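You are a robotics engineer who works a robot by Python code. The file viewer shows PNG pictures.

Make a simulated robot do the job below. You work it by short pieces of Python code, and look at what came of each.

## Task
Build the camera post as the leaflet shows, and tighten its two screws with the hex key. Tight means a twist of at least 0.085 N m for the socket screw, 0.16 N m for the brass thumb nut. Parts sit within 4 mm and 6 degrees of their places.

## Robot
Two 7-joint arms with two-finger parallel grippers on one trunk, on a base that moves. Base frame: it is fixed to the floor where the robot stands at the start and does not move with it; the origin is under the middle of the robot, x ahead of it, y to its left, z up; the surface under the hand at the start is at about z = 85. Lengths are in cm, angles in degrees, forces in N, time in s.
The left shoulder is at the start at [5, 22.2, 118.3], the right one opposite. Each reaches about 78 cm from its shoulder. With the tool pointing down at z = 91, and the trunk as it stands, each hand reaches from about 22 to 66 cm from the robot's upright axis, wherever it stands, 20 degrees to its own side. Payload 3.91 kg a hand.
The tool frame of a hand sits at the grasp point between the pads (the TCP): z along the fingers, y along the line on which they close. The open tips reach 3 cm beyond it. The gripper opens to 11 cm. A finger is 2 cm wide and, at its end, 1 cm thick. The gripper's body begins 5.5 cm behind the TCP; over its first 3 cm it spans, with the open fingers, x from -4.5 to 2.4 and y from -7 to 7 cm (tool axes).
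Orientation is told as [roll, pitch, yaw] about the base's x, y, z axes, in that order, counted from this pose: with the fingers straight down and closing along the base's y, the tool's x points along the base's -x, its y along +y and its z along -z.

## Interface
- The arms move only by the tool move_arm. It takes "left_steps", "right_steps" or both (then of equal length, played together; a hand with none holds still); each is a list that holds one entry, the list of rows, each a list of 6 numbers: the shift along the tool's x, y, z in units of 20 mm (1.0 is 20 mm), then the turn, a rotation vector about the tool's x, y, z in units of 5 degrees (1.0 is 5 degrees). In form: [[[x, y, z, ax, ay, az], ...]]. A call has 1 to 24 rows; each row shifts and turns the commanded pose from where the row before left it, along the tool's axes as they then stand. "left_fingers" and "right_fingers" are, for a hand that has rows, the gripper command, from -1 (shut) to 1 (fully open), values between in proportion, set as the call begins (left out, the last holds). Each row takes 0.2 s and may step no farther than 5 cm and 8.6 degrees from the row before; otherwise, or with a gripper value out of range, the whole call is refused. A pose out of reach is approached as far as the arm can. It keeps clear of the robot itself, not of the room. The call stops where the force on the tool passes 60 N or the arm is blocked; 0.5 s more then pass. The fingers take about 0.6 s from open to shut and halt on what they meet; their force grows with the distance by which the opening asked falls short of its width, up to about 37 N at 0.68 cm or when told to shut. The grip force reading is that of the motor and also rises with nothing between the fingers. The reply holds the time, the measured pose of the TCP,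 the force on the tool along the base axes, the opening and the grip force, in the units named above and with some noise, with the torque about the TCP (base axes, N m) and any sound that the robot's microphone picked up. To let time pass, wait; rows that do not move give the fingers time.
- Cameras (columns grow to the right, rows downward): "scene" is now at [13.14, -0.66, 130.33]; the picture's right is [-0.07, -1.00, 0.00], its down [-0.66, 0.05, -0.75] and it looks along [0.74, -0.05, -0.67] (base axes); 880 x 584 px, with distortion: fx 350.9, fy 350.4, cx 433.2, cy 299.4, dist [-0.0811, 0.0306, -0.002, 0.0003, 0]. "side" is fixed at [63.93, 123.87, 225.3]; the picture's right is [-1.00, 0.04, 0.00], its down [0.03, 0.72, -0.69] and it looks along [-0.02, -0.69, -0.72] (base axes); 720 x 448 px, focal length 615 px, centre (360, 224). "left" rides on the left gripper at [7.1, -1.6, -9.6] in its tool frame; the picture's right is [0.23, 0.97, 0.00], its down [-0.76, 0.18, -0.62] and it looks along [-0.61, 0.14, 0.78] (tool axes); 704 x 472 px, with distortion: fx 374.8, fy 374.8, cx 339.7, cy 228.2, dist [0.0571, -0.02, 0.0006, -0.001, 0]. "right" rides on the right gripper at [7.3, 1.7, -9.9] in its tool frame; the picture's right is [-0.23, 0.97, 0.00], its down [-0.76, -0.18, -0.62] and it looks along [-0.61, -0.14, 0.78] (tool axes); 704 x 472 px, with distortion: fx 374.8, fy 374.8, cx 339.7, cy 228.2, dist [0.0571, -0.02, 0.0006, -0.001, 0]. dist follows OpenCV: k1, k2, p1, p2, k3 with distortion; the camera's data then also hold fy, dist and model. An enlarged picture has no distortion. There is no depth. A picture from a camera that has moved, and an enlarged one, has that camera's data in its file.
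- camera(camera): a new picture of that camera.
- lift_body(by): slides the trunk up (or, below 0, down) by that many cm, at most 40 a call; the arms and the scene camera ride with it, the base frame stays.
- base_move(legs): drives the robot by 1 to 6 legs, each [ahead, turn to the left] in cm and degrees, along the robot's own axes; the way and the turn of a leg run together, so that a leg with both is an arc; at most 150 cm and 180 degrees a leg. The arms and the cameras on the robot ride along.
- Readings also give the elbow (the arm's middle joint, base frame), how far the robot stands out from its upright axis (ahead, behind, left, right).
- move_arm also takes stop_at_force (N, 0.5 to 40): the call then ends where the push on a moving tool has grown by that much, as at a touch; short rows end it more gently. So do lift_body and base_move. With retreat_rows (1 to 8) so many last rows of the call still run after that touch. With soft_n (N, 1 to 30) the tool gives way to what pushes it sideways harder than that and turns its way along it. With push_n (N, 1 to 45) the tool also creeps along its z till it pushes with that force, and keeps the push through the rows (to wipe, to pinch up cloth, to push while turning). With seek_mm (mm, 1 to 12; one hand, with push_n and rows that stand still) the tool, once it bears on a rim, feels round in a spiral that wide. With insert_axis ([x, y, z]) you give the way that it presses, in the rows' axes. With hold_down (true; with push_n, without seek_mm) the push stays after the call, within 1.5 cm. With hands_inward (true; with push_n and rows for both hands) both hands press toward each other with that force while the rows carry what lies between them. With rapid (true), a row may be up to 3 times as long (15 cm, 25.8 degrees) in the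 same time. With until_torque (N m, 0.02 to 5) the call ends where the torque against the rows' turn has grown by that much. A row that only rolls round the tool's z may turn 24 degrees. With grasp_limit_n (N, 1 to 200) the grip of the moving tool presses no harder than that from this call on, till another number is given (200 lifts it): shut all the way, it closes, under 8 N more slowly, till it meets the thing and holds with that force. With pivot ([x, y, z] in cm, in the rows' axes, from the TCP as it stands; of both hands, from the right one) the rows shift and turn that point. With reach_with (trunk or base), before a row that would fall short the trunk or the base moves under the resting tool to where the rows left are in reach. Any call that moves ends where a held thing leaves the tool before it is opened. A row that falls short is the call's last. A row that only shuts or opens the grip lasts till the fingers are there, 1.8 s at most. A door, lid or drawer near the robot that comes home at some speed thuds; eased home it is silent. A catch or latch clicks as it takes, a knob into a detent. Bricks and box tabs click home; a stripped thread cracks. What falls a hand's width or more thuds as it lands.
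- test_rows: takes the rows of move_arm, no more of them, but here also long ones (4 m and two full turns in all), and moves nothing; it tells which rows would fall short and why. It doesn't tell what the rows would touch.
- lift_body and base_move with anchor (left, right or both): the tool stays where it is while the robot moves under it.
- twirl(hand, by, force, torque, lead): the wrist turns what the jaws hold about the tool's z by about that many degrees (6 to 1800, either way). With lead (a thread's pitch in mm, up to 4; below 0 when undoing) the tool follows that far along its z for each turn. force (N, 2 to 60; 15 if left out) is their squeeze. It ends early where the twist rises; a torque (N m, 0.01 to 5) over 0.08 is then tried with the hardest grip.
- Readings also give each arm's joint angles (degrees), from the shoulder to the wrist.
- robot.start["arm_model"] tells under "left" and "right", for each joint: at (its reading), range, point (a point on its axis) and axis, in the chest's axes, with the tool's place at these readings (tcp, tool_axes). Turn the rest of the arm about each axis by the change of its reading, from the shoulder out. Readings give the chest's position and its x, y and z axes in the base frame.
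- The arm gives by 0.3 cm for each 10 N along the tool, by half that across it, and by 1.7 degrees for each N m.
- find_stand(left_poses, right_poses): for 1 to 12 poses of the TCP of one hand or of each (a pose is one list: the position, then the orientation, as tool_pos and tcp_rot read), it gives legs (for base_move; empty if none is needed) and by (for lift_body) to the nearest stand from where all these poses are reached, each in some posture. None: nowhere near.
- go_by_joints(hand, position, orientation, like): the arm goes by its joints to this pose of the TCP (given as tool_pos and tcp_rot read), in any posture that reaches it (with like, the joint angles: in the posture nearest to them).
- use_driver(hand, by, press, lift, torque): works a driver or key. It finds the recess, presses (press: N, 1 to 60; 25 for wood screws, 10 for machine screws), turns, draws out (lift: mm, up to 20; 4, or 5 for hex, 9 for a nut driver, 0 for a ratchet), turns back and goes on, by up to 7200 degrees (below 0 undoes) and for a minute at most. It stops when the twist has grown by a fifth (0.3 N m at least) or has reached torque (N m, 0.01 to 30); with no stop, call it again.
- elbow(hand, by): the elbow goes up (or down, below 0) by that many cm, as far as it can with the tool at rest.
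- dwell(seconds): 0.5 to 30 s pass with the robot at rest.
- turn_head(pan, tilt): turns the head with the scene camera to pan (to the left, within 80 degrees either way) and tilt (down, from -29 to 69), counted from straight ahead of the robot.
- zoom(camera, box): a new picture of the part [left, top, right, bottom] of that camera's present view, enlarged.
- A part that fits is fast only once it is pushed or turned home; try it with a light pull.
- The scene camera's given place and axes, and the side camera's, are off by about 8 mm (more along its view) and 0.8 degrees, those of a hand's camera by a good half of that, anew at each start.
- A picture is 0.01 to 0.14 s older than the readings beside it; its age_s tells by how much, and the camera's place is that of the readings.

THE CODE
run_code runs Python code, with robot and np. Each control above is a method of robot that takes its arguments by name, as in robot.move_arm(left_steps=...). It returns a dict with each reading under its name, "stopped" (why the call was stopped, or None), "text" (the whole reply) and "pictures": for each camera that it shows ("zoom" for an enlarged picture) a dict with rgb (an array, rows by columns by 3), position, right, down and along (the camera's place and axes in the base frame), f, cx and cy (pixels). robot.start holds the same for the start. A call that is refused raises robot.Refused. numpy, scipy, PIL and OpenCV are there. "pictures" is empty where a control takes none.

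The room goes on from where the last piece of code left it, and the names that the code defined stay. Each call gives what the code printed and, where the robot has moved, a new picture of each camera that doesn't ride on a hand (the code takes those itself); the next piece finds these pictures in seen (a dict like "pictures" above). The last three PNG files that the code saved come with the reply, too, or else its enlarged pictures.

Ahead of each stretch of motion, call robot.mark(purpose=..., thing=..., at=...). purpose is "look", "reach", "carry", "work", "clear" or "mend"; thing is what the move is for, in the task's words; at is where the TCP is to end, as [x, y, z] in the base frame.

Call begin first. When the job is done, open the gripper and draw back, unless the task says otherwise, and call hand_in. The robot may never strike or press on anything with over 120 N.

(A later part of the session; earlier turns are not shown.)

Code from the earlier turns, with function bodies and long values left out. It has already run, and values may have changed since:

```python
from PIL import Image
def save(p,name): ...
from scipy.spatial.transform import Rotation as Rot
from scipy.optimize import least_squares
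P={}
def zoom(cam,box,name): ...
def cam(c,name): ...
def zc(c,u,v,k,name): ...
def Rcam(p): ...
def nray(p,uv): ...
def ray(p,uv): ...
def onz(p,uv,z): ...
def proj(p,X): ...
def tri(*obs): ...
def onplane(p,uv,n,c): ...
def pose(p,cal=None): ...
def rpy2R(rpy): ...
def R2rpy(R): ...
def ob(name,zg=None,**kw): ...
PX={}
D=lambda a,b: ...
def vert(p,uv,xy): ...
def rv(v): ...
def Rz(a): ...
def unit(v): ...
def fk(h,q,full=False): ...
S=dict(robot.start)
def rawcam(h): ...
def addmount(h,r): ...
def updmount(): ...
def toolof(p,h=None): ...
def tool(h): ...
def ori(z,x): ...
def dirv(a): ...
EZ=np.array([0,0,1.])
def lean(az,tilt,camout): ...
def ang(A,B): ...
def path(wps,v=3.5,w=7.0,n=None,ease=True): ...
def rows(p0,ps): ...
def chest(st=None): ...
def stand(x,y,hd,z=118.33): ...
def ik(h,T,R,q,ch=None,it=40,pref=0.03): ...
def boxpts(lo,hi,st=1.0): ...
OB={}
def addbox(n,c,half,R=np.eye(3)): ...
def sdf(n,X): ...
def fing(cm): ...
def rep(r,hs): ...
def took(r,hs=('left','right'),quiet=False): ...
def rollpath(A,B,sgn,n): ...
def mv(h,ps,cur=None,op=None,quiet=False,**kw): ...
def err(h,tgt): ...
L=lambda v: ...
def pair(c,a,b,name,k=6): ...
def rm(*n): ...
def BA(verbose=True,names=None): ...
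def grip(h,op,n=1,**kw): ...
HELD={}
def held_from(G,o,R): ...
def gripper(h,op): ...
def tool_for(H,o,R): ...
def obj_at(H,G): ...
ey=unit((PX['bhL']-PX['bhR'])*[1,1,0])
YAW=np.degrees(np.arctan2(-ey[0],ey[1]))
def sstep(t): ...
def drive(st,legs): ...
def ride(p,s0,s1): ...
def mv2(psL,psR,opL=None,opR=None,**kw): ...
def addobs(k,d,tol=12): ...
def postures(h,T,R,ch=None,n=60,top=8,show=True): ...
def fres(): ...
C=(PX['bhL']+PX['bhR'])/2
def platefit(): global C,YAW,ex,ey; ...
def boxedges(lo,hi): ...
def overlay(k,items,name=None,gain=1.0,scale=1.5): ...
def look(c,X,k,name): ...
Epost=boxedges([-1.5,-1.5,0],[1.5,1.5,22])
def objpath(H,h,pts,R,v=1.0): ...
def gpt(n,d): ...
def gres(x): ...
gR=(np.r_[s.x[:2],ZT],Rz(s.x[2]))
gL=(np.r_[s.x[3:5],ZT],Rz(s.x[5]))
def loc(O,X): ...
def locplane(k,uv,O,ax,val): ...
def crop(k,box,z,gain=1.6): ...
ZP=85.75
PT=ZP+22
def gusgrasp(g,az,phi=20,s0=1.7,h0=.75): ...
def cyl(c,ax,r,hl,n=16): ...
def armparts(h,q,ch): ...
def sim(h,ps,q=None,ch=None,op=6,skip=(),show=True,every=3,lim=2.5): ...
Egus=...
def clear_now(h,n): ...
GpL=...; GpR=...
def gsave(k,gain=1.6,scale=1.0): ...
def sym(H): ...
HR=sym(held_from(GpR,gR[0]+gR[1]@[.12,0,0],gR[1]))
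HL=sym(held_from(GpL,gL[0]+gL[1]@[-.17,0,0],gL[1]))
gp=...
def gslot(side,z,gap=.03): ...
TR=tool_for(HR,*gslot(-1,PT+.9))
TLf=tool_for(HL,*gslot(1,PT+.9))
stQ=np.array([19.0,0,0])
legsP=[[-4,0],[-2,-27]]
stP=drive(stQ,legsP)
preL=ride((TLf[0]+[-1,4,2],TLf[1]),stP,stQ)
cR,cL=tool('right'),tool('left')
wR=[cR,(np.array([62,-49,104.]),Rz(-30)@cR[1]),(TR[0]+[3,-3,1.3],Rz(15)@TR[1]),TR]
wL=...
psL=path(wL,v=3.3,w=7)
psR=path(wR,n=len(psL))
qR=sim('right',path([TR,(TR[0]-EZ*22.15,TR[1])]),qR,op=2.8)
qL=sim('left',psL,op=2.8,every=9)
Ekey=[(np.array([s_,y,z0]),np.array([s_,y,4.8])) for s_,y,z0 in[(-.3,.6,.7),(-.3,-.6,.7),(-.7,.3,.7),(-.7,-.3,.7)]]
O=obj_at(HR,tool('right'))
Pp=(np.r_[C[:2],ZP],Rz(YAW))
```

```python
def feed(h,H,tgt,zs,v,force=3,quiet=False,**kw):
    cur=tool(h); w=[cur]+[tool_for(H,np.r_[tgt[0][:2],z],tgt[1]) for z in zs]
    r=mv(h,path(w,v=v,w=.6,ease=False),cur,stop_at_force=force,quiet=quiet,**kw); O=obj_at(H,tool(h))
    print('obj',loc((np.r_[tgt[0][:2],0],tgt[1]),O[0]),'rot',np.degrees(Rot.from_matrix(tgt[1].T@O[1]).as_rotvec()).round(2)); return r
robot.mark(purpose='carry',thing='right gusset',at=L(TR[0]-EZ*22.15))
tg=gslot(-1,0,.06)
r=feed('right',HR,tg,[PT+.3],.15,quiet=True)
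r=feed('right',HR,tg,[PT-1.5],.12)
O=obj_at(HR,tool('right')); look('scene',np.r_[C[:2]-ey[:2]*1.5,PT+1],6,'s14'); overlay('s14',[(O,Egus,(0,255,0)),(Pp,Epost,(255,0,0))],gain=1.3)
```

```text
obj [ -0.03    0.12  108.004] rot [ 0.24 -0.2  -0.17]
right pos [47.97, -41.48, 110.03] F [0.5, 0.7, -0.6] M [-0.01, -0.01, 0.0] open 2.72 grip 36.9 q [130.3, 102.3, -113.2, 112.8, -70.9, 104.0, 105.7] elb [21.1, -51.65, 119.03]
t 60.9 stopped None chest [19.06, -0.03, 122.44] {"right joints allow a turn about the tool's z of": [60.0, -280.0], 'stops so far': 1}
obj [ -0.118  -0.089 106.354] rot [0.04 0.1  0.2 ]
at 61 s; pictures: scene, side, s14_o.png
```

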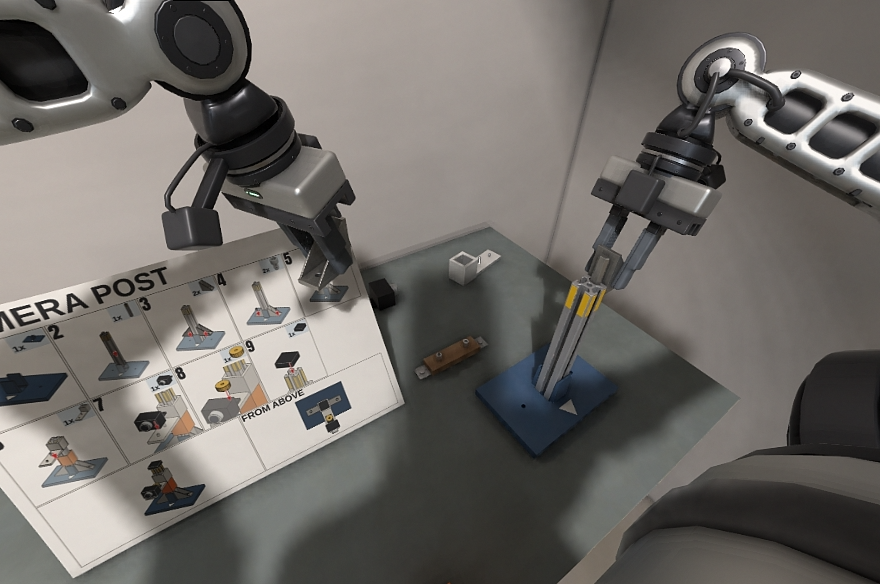

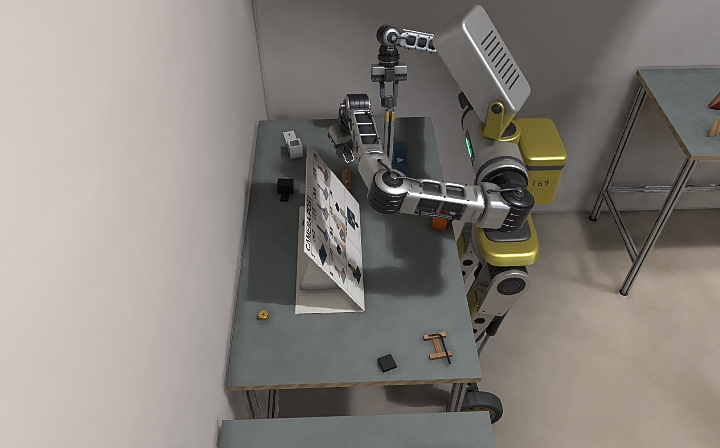

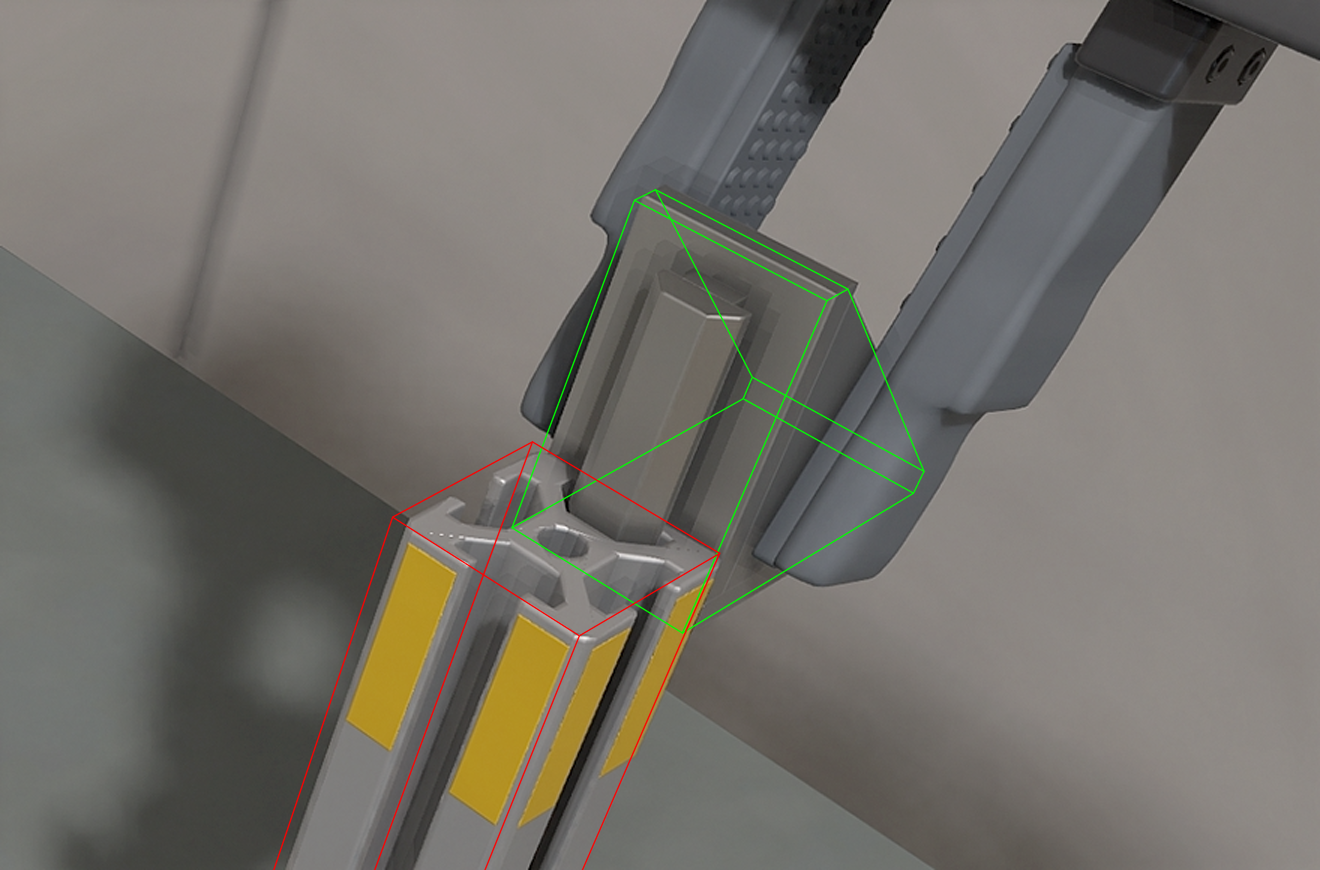

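```python
tg=gslot(-1,0,.0)
for zs,v in(([97.5],.5),([88.0],.5),([86.9,86.2],.15)):
    r=feed('right',HR,tg,zs,v,force=4)
    if r['stopped']: break
O=obj_at(HR,tool('right')); look('right',O[0]+O[1]@[4,0,.45],5,'r15'); gsave('r15'); look('scene',np.r_[C[:2],96],3,'s15'); overlay('s15',[(O,Egus,(0,255,0)),(Pp,Epost,(255,0,0))],gain=1.3)
```

```text
right pos [47.97, -41.58, 101.27] F [3.5, 0.4, 0.4] M [0.0, -0.05, -0.12] open 2.72 grip 37.2 q [119.8, 104.3, -120.6, 113.4, -77.8, 88.6, 99.2] elb [19.49, -51.37, 118.68]
t 64.9 stopped None chest [19.1, -0.02, 122.42] {"right joints allow a turn about the tool's z of": [70.0, -270.0], 'stops so far': 1}
obj [-0.021 -0.147 97.444] rot [-0.13 -0.19 -0.03]
right pos [48.03, -41.56, 91.74] F [1.4, 0.2, 0.2] M [0.06, -0.04, -0.02] open 2.72 grip 36.8 q [106.5, 97.4, -130.8, 107.5, -78.6, 65.4, 92.5] elb [22.22, -52.12, 121.09]
t 69.1 stopped None chest [18.98, -0.03, 122.93] {"right joints allow a turn about the tool's z of": [80.0, -260.0], 'stops so far': 1}
obj [-0.039 -0.033 88.099] rot [-0.12 -0.08  0.05]
right pos [48.06, -41.6, 90.14] F [2.2, 2.7, 0.8] M [0.08, -0.07, -0.04] open 2.72 grip 36.9 q [104.1, 95.4, -132.9, 105.7, -77.4, 60.7, 90.8] elb [22.83, -52.11, 121.5]
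t 72.2 stopped stopped in row 13 (right hand): the force on the tool changed by as much as was asked; the commanded pose now lies on the row's line, as far along as the tool got chest [19.01, 0.01, 123.1] {"right joints allow a turn about the tool's z of": [80.0, -260.0], 'stops so far': 1, 'stopped in row 13 (right hand)': "the force on the tool changed by as much as was asked; the commanded pose now lies on the row's line, as far along as the tool got"}
obj [-0.052  0.002 86.498] rot [ 0.02  0.12 -0.09]
at 72 s; pictures: scene, side, r15.png, s15_o.png
```

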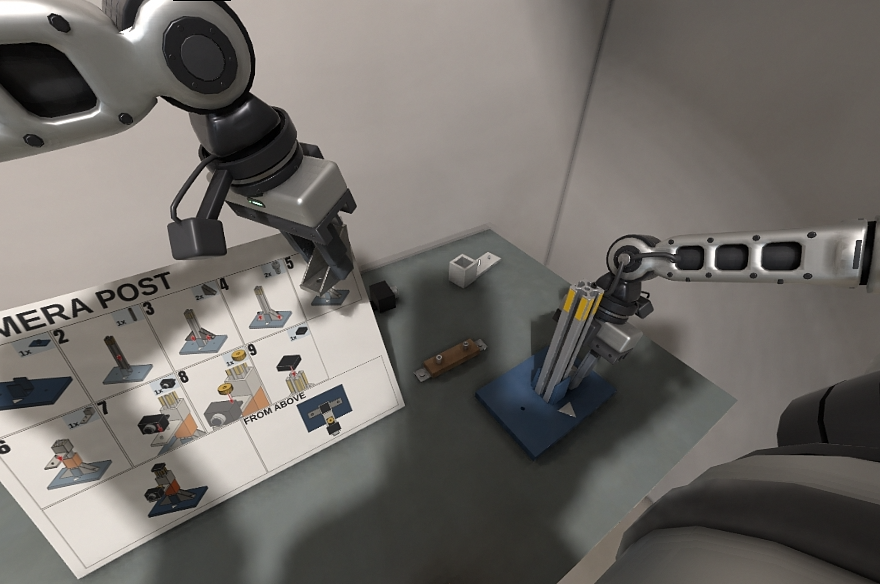

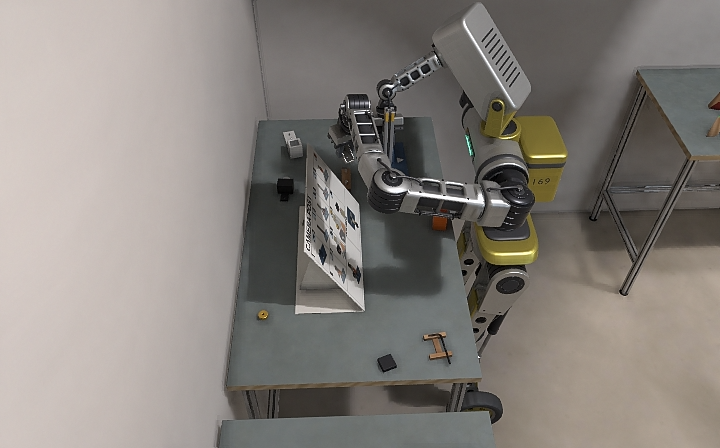

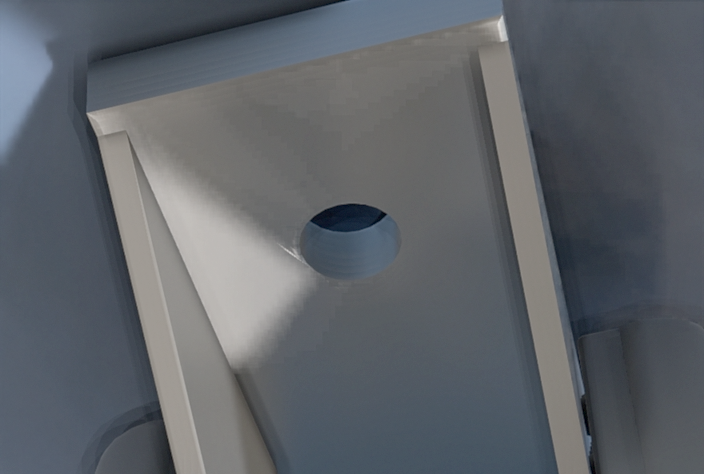

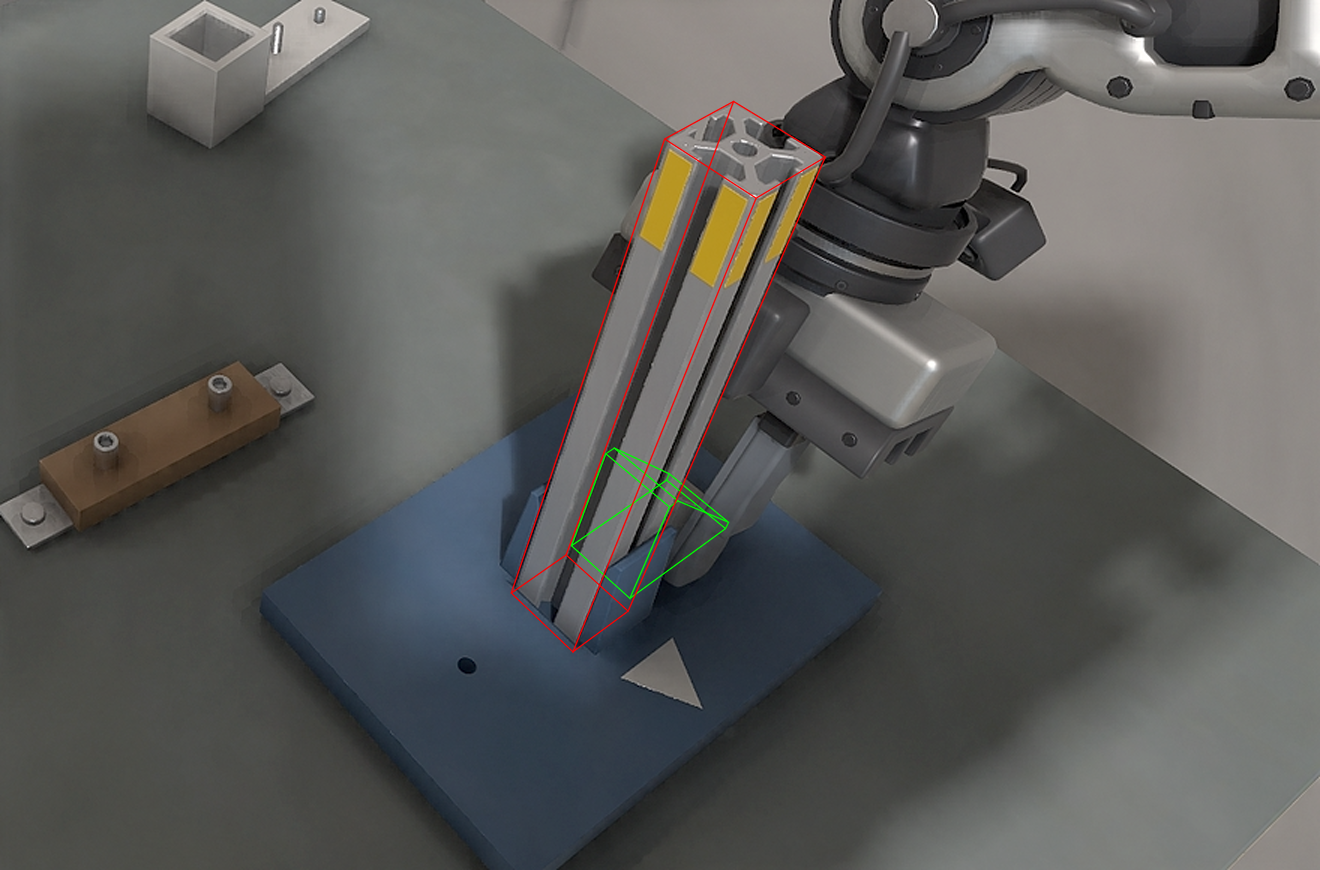

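```python
HELD['right']=None
for n,sd in(('gusR',-1),):
    o,R=gslot(sd,86.5,0); addbox(n,o+R@[1.2,0,2.75],[1.2,1.4,2.75],R); addbox(n+'b',o+R@[3.9,0,1.3],[1.7,1.4,1.3],R)
addbox('wood',[62.3,-29.15,86.3],[1.5,5,1.3])
cR=tool('right'); Rs=lean(-89,45,True); wait=(np.array([63.5,-39,94.])-3*Rs[:,2],Rs)
psR=path([cR,(cR[0]-cR[1][:,2]*5,cR[1]),(np.array([55,-46,97.]),lean(-89,35,True)),wait],v=3); q=sim('right',psR,op=4.2)
def simdrive(legs,hs,op=(3,3)):
    ch=chest(); s0=np.array([ch[0][0],ch[0][1],np.degrees(np.arctan2(ch[1][1,0],ch[1][0,0]))]); s=s0; best={}
    for a,t in legs:
        for f in np.linspace(0,1,9)[1:]:
            s1=drive(s,[[a*f,t*f]]); c1=stand(*s1,ch[0][2])
            for (h,(pose_,q)),o in zip(hs.items(),op):
                T,R=ride(pose_,s0,s1); parts,_=armparts(h,np.array(q),c1); parts.update({k:(v@R.T+T,0) for k,v in gripper(h,o).items()})
                for k,(X,r) in parts.items():
                    for n in OB:
                        d=(sdf(n,X)-r).min()
                        if d<best.get((h,k,n),(3.5,))[0]: best[h,k,n]=(round(float(d),1),s1.round(0).tolist())
        s=drive(s,[[a,t]])
    print('end',s,best); return s
simdrive(legsP,{'right':(wait,q),'left':(tool('left'),S['left_joint angles'])})
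print(robot.test_rows(right_steps=[rows(cR,psR)])['text'])
```

```text
0 [ 48.  -42.1  91.8] [ 105.   98. -130.  107.  -78.   65.   91.] elb [ 22. -52. 121.] err 0.00
3 [ 51.1 -45.1  96.5] [ 109.   94. -126.   93.  -63.   76.   80.] elb [ 24. -52. 122.] err 0.00
6 [ 58.8 -45.   96.9] [  99.   75. -128.   68.  -36.   77.   65.] elb [ 34. -50. 123.] err 0.00
9 [ 63.5 -41.1  96.1] [  91.   64. -124.   59.  -26.   78.   63.] elb [ 39. -48. 122.] err 0.00
close: {('block', 'post'): (0.98, 0), ('fing', 'plate'): (2.09, 0), ('fing', 'upr'): (1.1, 0), ('fing', 'post'): (1.25, 0), ('fing', 'gusR'): (0.69, 0), ('fing', 'gusRb'): (0.69, 0)} joint margin (17, 3, 0)
end [ 13.083   0.472 -26.994] {}
every row is in reach
at 72 s; pictures: scene, side
```

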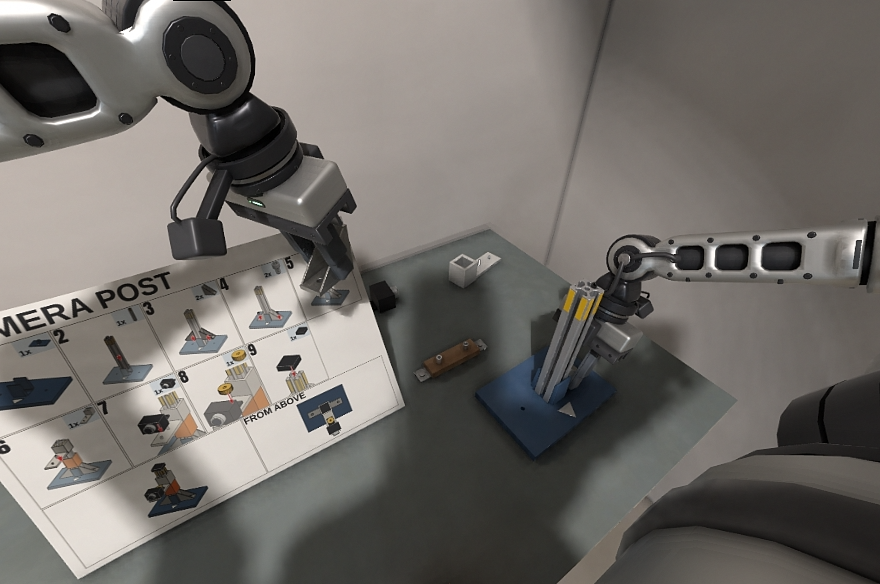

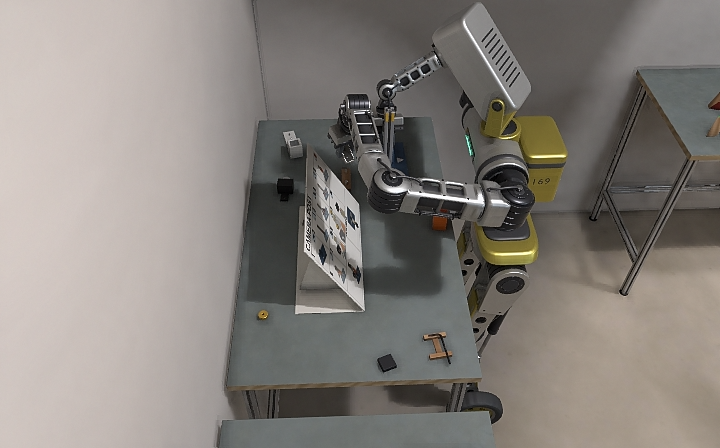

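```python
robot.mark(purpose='clear',thing='right gusset',at=L(wait[0]))
r=grip('right',4.2); look('right',gslot(-1,86.5,0)[0]+gslot(-1,86.5,0)[1]@[4,0,.45],5,'r16'); gsave('r16')
cR=tool('right'); psR=path([cR,(cR[0]-cR[1][:,2]*5,cR[1]),(np.array([55,-46,97.]),lean(-89,35,True)),wait],v=3)
r=mv('right',psR,cR)
look('right',(PX['scrR']*2+PX['scrL'])/3-EZ*.5,4,'r17'); gsave('r17',1.3); look('scene',np.r_[C[:2],88],4.5,'s17'); gsave('s17')
```

```text
right pos [48.03, -41.61, 90.15] F [-0.3, 0.5, -0.4] M [-0.01, 0.02, -0.01] open 4.23 grip 0.1 q [104.1, 95.5, -132.9, 105.6, -77.5, 60.8, 90.6] elb [22.83, -52.11, 121.5]
t 72.8 stopped None chest [19.0, -0.03, 123.1] {'left_mean force': [-0.14, -0.05, -0.32], 'right_mean force': [0.47, 0.94, 0.33], "right joints allow a turn about the tool's z of": [80.0, -260.0], 'stops so far': 1}
right pos [63.75, -40.93, 96.13] F [0.2, 0.3, 0.3] M [-0.02, 0.01, -0.01] open 4.23 grip 0.2 q [87.7, 63.6, -119.3, 57.6, -27.8, 78.7, 63.8] elb [38.77, -48.15, 121.69]
t 75.4 stopped None chest [18.96, 0.04, 123.62] {"right joints allow a turn about the tool's z of": [110.0, -240.0], 'stops so far': 1}
at 75 s; pictures: scene, side, r16.png, r17.png, s17.png
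```

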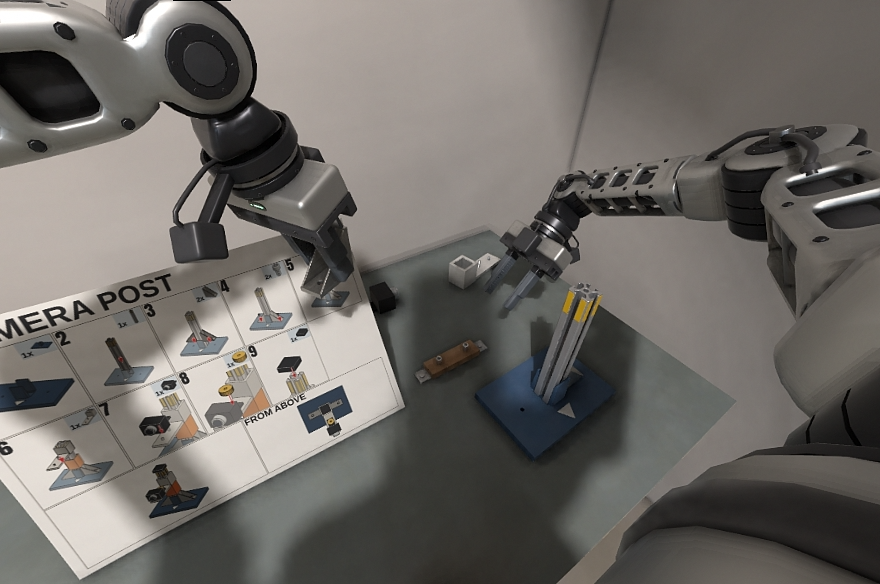

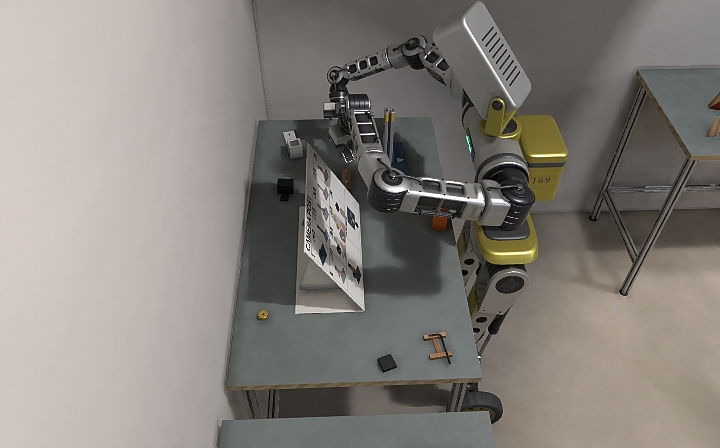

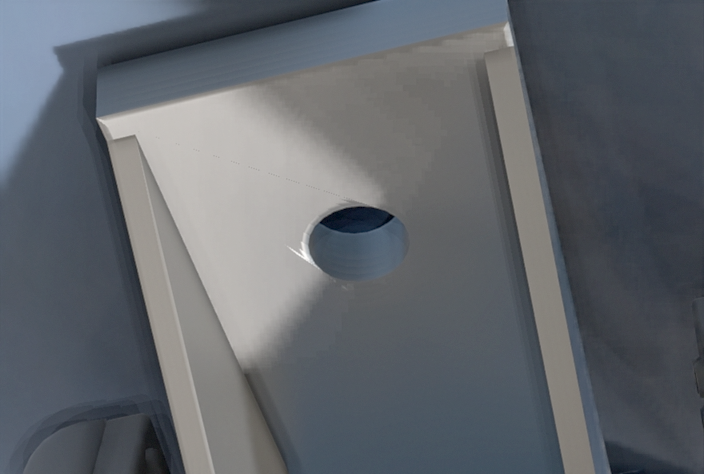

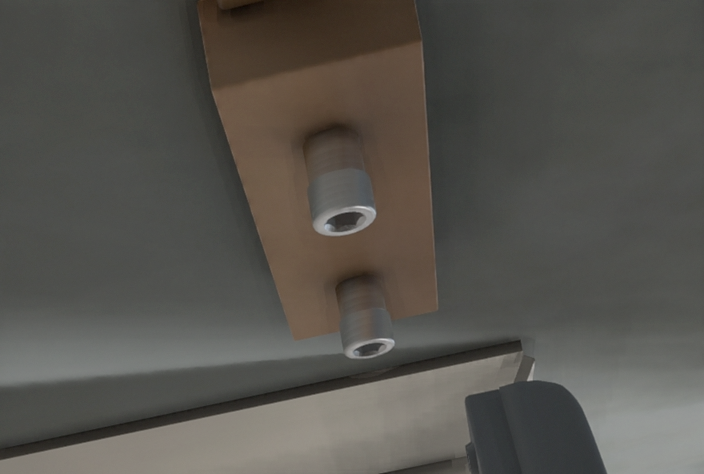

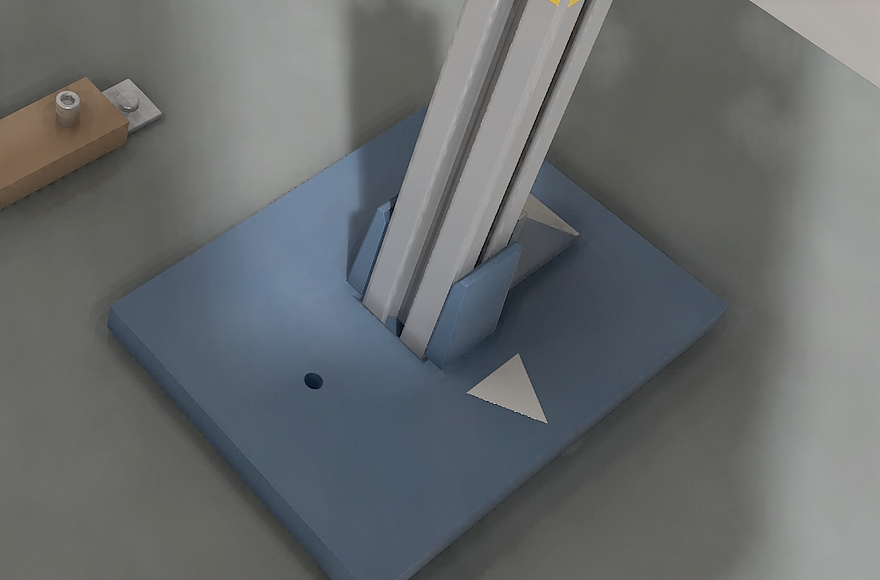

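```python
addobs('s17',dict(bhL=(313.5,381),btip=(548,423),btL=(467,393),btR=(518,353),bBL=(110,305),bFR=(728,307),scrR=(68,101),wBR=(86,77),wFR=(127,122)),tol=8)
addobs('r17',dict(scrR=(344,219),scrL=(369,347),wFL=(438,311),wBL=(294,340),wFR=(421,39),wBR=(212,90)),tol=25)
robot.mark(purpose='carry',thing='left gusset',at=L(ride(tool('left'),stQ,stP)[0]))
r=took(robot.base_move(legs=legsP)); print(r['robot x, y, heading'],tool('left')[0],TLf[0])
```

```text
s17 bhL [ 0.3 -0.4]; s17 btip [0.  0.3]; s17 btL [-0.3 -1.2]; s17 btR [ 0.5 -0.7]; s17 bBL [1.1 0.7]; s17 bFR [-0.7 -2.5]; s17 scrR [ 0.3 -1.5]; s17 wBR [ 0.8 -0.5]; s17 wFR [ 2.2 -0.2]; 
r17 scrR [ 3.4 -5.7]; r17 scrL [ 4. -4.]; r17 wFL [ 2.9 -4.5]; r17 wBL [ 4.1 -3. ]; r17 wFR [ 4.9 -4.5]; r17 wBR [ 4.2 -7. ]; 
left pos [46.73, -29.24, 114.24] F [0.9, -0.2, -1.1] M [0.01, -0.03, 0.02] open 2.71 grip 37.1 q [100.2, 3.8, -85.7, 84.6, 93.0, -77.6, 21.1] elb [53.97, 4.83, 128.66]
right pos [34.49, -56.37, 95.94] F [0.5, -0.4, -0.4] M [0.0, 0.0, 0.02] open 4.23 grip 0.1 q [87.5, 63.5, -119.3, 57.5, -27.8, 78.7, 63.7] elb [9.0, -51.44, 122.21]
t 77.9 stopped None chest [13.14, 0.43, 123.55] {'stops so far': 1}
[13.29, 0.62, -26.8] [ 46.624 -29.415 114.166] [ 47.706 -33.156 112.345]
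at 78 s; pictures: scene, side
```

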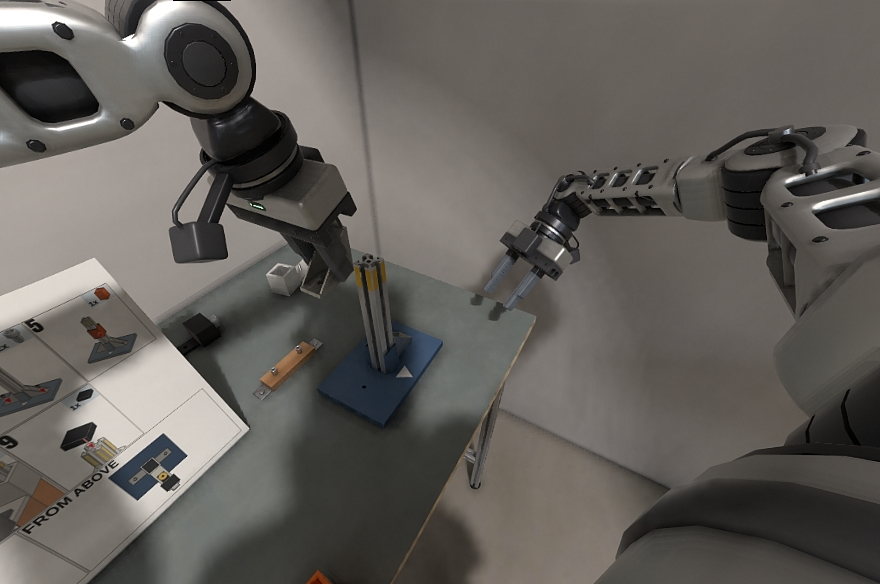

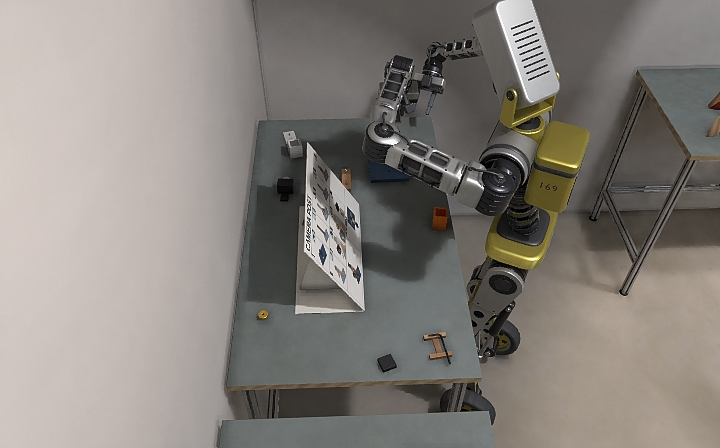

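```python
G=BA(verbose=False); platefit()
TLf=tool_for(HL,*gslot(1,PT+.7,.08)); cL=tool('left')
robot.mark(purpose='carry',thing='left gusset',at=L(TLf[0]))
r=mv('left',path([cL,(TLf[0]+[0,.3,.6],TLf[1]),TLf],v=1.2),cL); print(err('left',TLf))
Pp=(np.r_[C[:2],ZP],Rz(YAW)); O=obj_at(HL,tool('left')); print(loc(Pp,O[0]))
look('scene',np.r_[C[:2]+ey[:2]*2.5,PT+1],6,'s18'); look('left',np.r_[C[:2]+ey[:2]*1.5,PT-3],2.5,'l18')
overlay('s18',[(O,Egus+Ekey,(0,255,0)),(Pp,Epost,(255,0,0))],gain=1.4); overlay('l18',[(O,Egus,(0,255,0)),(Pp,Epost,(255,0,0))],gain=1.4)
```

```text
[ 47.88  -37.482  86.5  ] 1.9085555463529402 [-0.01 -0.   -0.03 -0.03  0.02 -0.03  0.03  0.04 -0.    0.01 -0.01  0.01]
left pos [47.81, -32.93, 112.4] F [0.3, -0.3, -1.3] M [-0.02, -0.02, -0.02] open 2.71 grip 37.0 q [98.5, -2.6, -86.4, 73.1, 92.0, -76.4, 15.7] elb [52.39, 1.88, 127.2]
t 79.3 stopped None chest [13.12, 0.45, 122.67] {"left joints allow a turn about the tool's z of": [180.0, -160.0], 'stops so far': 1}
(array([0.04, 0.1 , 0.03]), array([-0.12,  0.01,  0.18]))
[ 0.047  1.668 22.738]
at 79 s; pictures: scene, side, s18_o.png, l18_o.png
```

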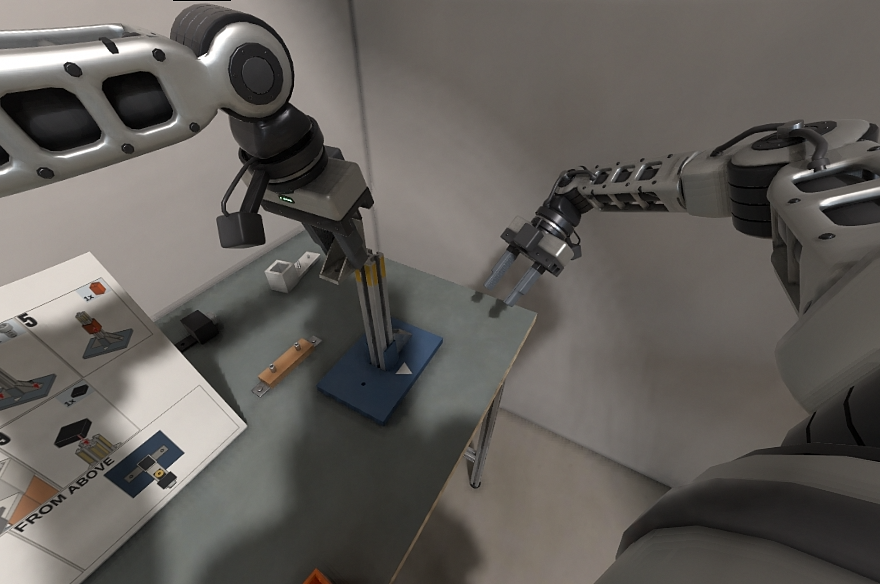

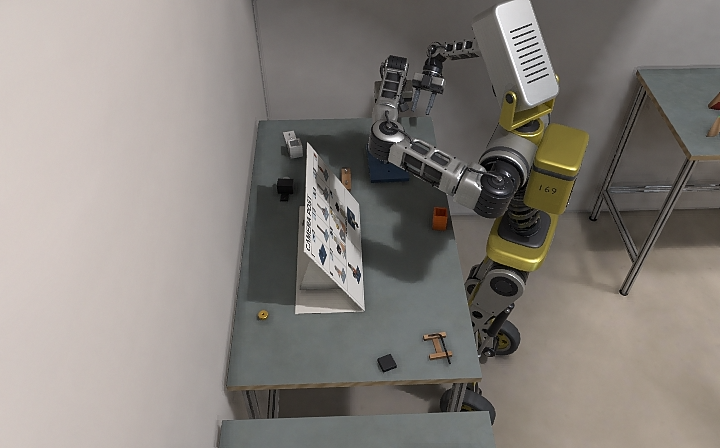

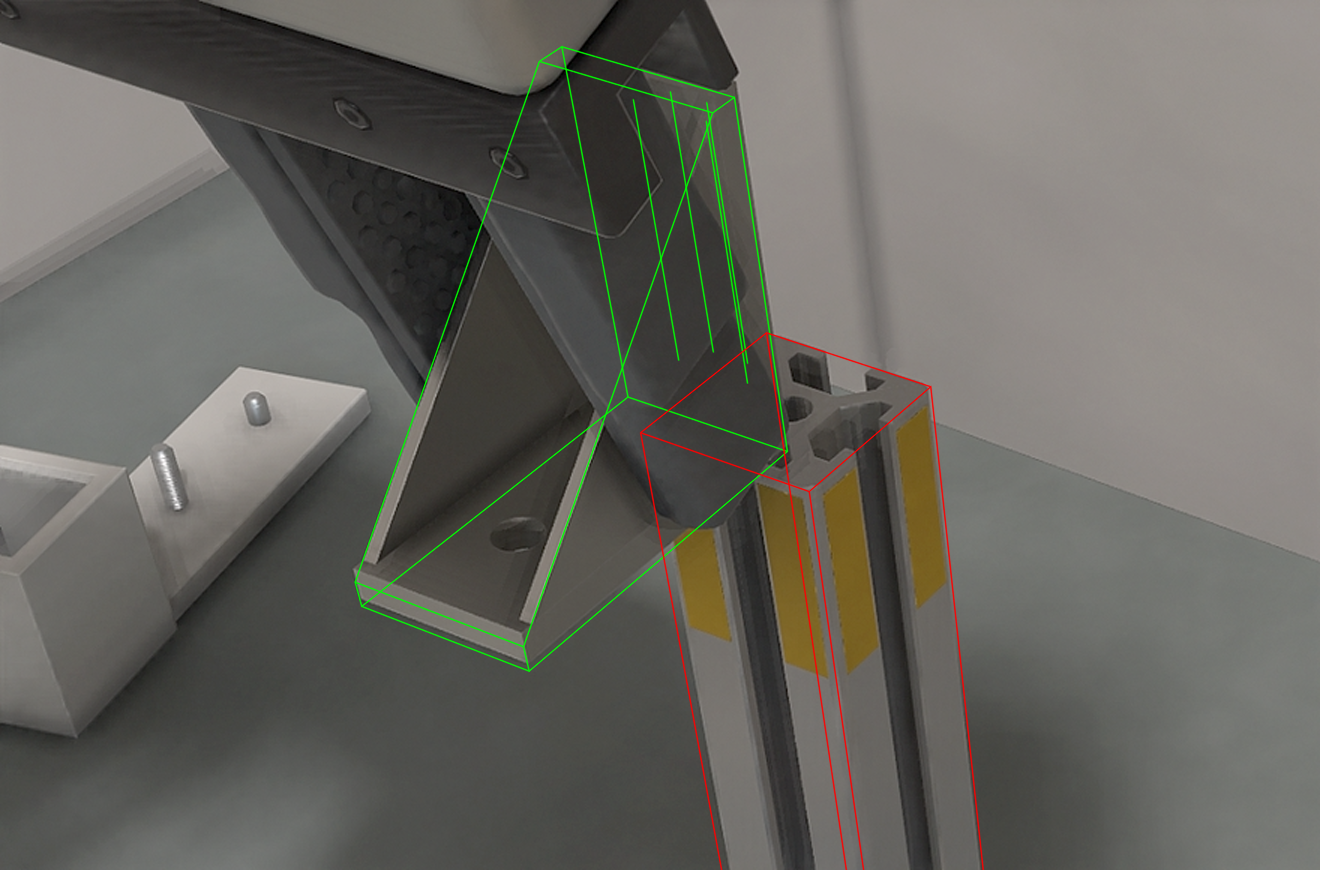

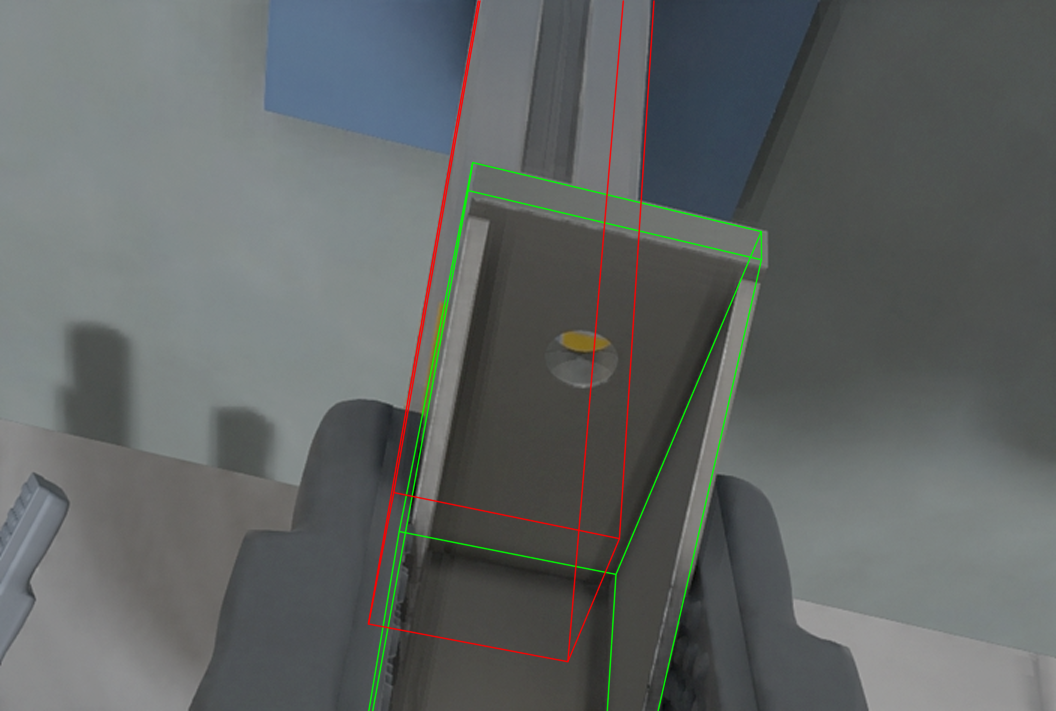

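```python
def fitpose(O,obs,pri=(.3,.3,.3,.5,.5,.5),scale=1.5,extra=None):
    def mk(x): return O[0]+O[1]@x[:3],O[1]@rv(np.radians(x[3:6]))
    def f(x):
        o,R=mk(x); r=[x[:6]/np.array(pri)]
        for k,X,uv in obs:
            X=X(x[6:]) if callable(X) else np.array(X,float); r.append((proj(P[k],o+R@X)[0]-((np.array(uv)+.5)/scale-.5))/1.5)
        if extra is not None: r.append((x[6:]-extra[0])/extra[1])
        return np.concatenate(r)
    s=least_squares(f,np.r_[np.zeros(6),extra[0] if extra is not None else []],loss='soft_l1',f_scale=2)
    print('fit',s.x,'+-',np.sqrt(np.diag(np.linalg.pinv(s.jac.T@s.jac))),'res',(s.fun[6:]*1.5).round(1)); return mk(s.x)
tt=lambda y:(lambda e:np.array([e[0],y,e[1]])); tb=lambda y:(lambda e:np.array([e[0],y,0]))
obs=[('s18',tt(-1.4),(354,570)),('s18',tt(1.4),(525,635)),('s18',tb(-1.4),(357,596)),('s18',tb(1.4),(527,661)),('s18',lambda e:np.array([4,0,e[1]]),(517,534)),('s18',[0,1.4,5.55],(736,85)),
('l18',tt(1.4),(468,198)),('l18',tt(-1.4),(768,268)),('l18',tb(1.4),(473,163)),('l18',tb(-1.4),(767,231)),('l18',lambda e:np.array([4,0,e[1]]),(582,358))]
O2=fitpose(O,obs,extra=(np.array([5.6,.45]),np.array([.1,.05]))); print(loc(Pp,O2[0]))
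```

```text
fit [-0.089 -0.059  0.06  -0.201 -0.182  0.341  5.605  0.465] +- [0.031 0.038 0.041 0.374 0.383 0.37  0.027 0.025] res [-2.9  2.1 -3.8  1.7  0.1  3.6 -0.9  3.3 -1.2  3.2 -0.1 -0.1  0.5  1.3 -2.5  0.4  0.9  2.7 -1.8  2.9 -1.6  1.8  0.1  0.4]
[ 0.106  1.579 22.798]
at 79 s; pictures: none, as the robot has not moved
```

```python
HL=(held_from(tool('left'),*O2)[0],HL[1])
robot.mark(purpose='carry',thing='left gusset',at=L(tool_for(HL,*gslot(1,86.5))[0]))
tg=gslot(1,0,.06)
r=feed('left',HL,tg,[PT+.4,PT-1.5],.12)
if not r['stopped']:
    for zs,v in(([97.5],.5),([88.0],.5),([86.9,86.2],.15)):
        r=feed('left',HL,tg,zs,v,force=4.5)
        if r['stopped']: break
O=obj_at(HL,tool('left')); look('left',O[0]+O[1]@[4,0,.45],5,'l19'); gsave('l19'); look('scene',O[0]+EZ*2,5,'s19'); overlay('s19',[(O,Egus,(0,255,0)),(Pp,Epost,(255,0,0))],gain=1.3)
```

```text
left pos [47.72, -33.05, 109.91] F [0.3, 0.7, -0.3] M [0.03, -0.02, 0.02] open 2.71 grip 37.4 q [96.1, -2.6, -87.8, 73.9, 90.0, -74.5, 15.8] elb [52.46, 1.79, 126.0]
t 83.7 stopped None chest [13.12, 0.45, 122.67] {"left joints allow a turn about the tool's z of": [180.0, -150.0], 'stops so far': 1}
obj [ -0.246   0.02  106.232] rot [ 0.08  0.19 -0.25]
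left pos [47.91, -32.78, 101.25] F [0.0, -1.7, 0.4] M [-0.08, 0.0, 0.04] open 2.71 grip 37.3 q [87.8, -2.0, -94.4, 75.6, 82.5, -66.7, 18.2] elb [52.71, 1.95, 121.65]
t 87.7 stopped None chest [13.08, 0.51, 122.79] {"left joints allow a turn about the tool's z of": [190.0, -180.0], 'stops so far': 1}
obj [ 0.231 -0.127 97.393] rot [-0.41 -0.1   0.22]
left pos [47.79, -32.84, 91.89] F [3.5, -0.2, 1.1] M [-0.01, 0.01, 0.1] open 2.71 grip 36.4 q [77.8, -4.2, -100.1, 69.1, 76.1, -58.2, 16.1] elb [51.34, 0.82, 116.51]
t 91.9 stopped None chest [13.23, 0.39, 122.95] {"left joints allow a turn about the tool's z of": [190.0, -160.0], 'stops so far': 1}
obj [ 0.057  0.041 88.21 ] rot [ 0.04  0.26 -0.11]
left pos [47.72, -33.0, 90.19] F [1.4, -0.2, -0.3] M [-0.03, -0.04, 0.04] open 2.71 grip 37.0 q [77.2, -5.2, -102.0, 67.1, 76.7, -56.3, 15.8] elb [51.07, 0.93, 115.84]
t 95.2 stopped stopped in row 14 (left hand): the force on the tool changed by as much as was asked; the commanded pose now lies on the row's line, as far along as the tool got chest [13.15, 0.47, 122.75] {"left joints allow a turn about the tool's z of": [180.0, -160.0], 'stops so far': 1, 'stopped in row 14 (left hand)': "the force on the tool changed by as much as was asked; the commanded pose now lies on the row's line, as far along as the tool got"}
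obj [-0.012 -0.054 86.608] rot [ 0.1  -0.    0.07]
at 95 s; pictures: scene, side, l19.png, s19_o.png
```

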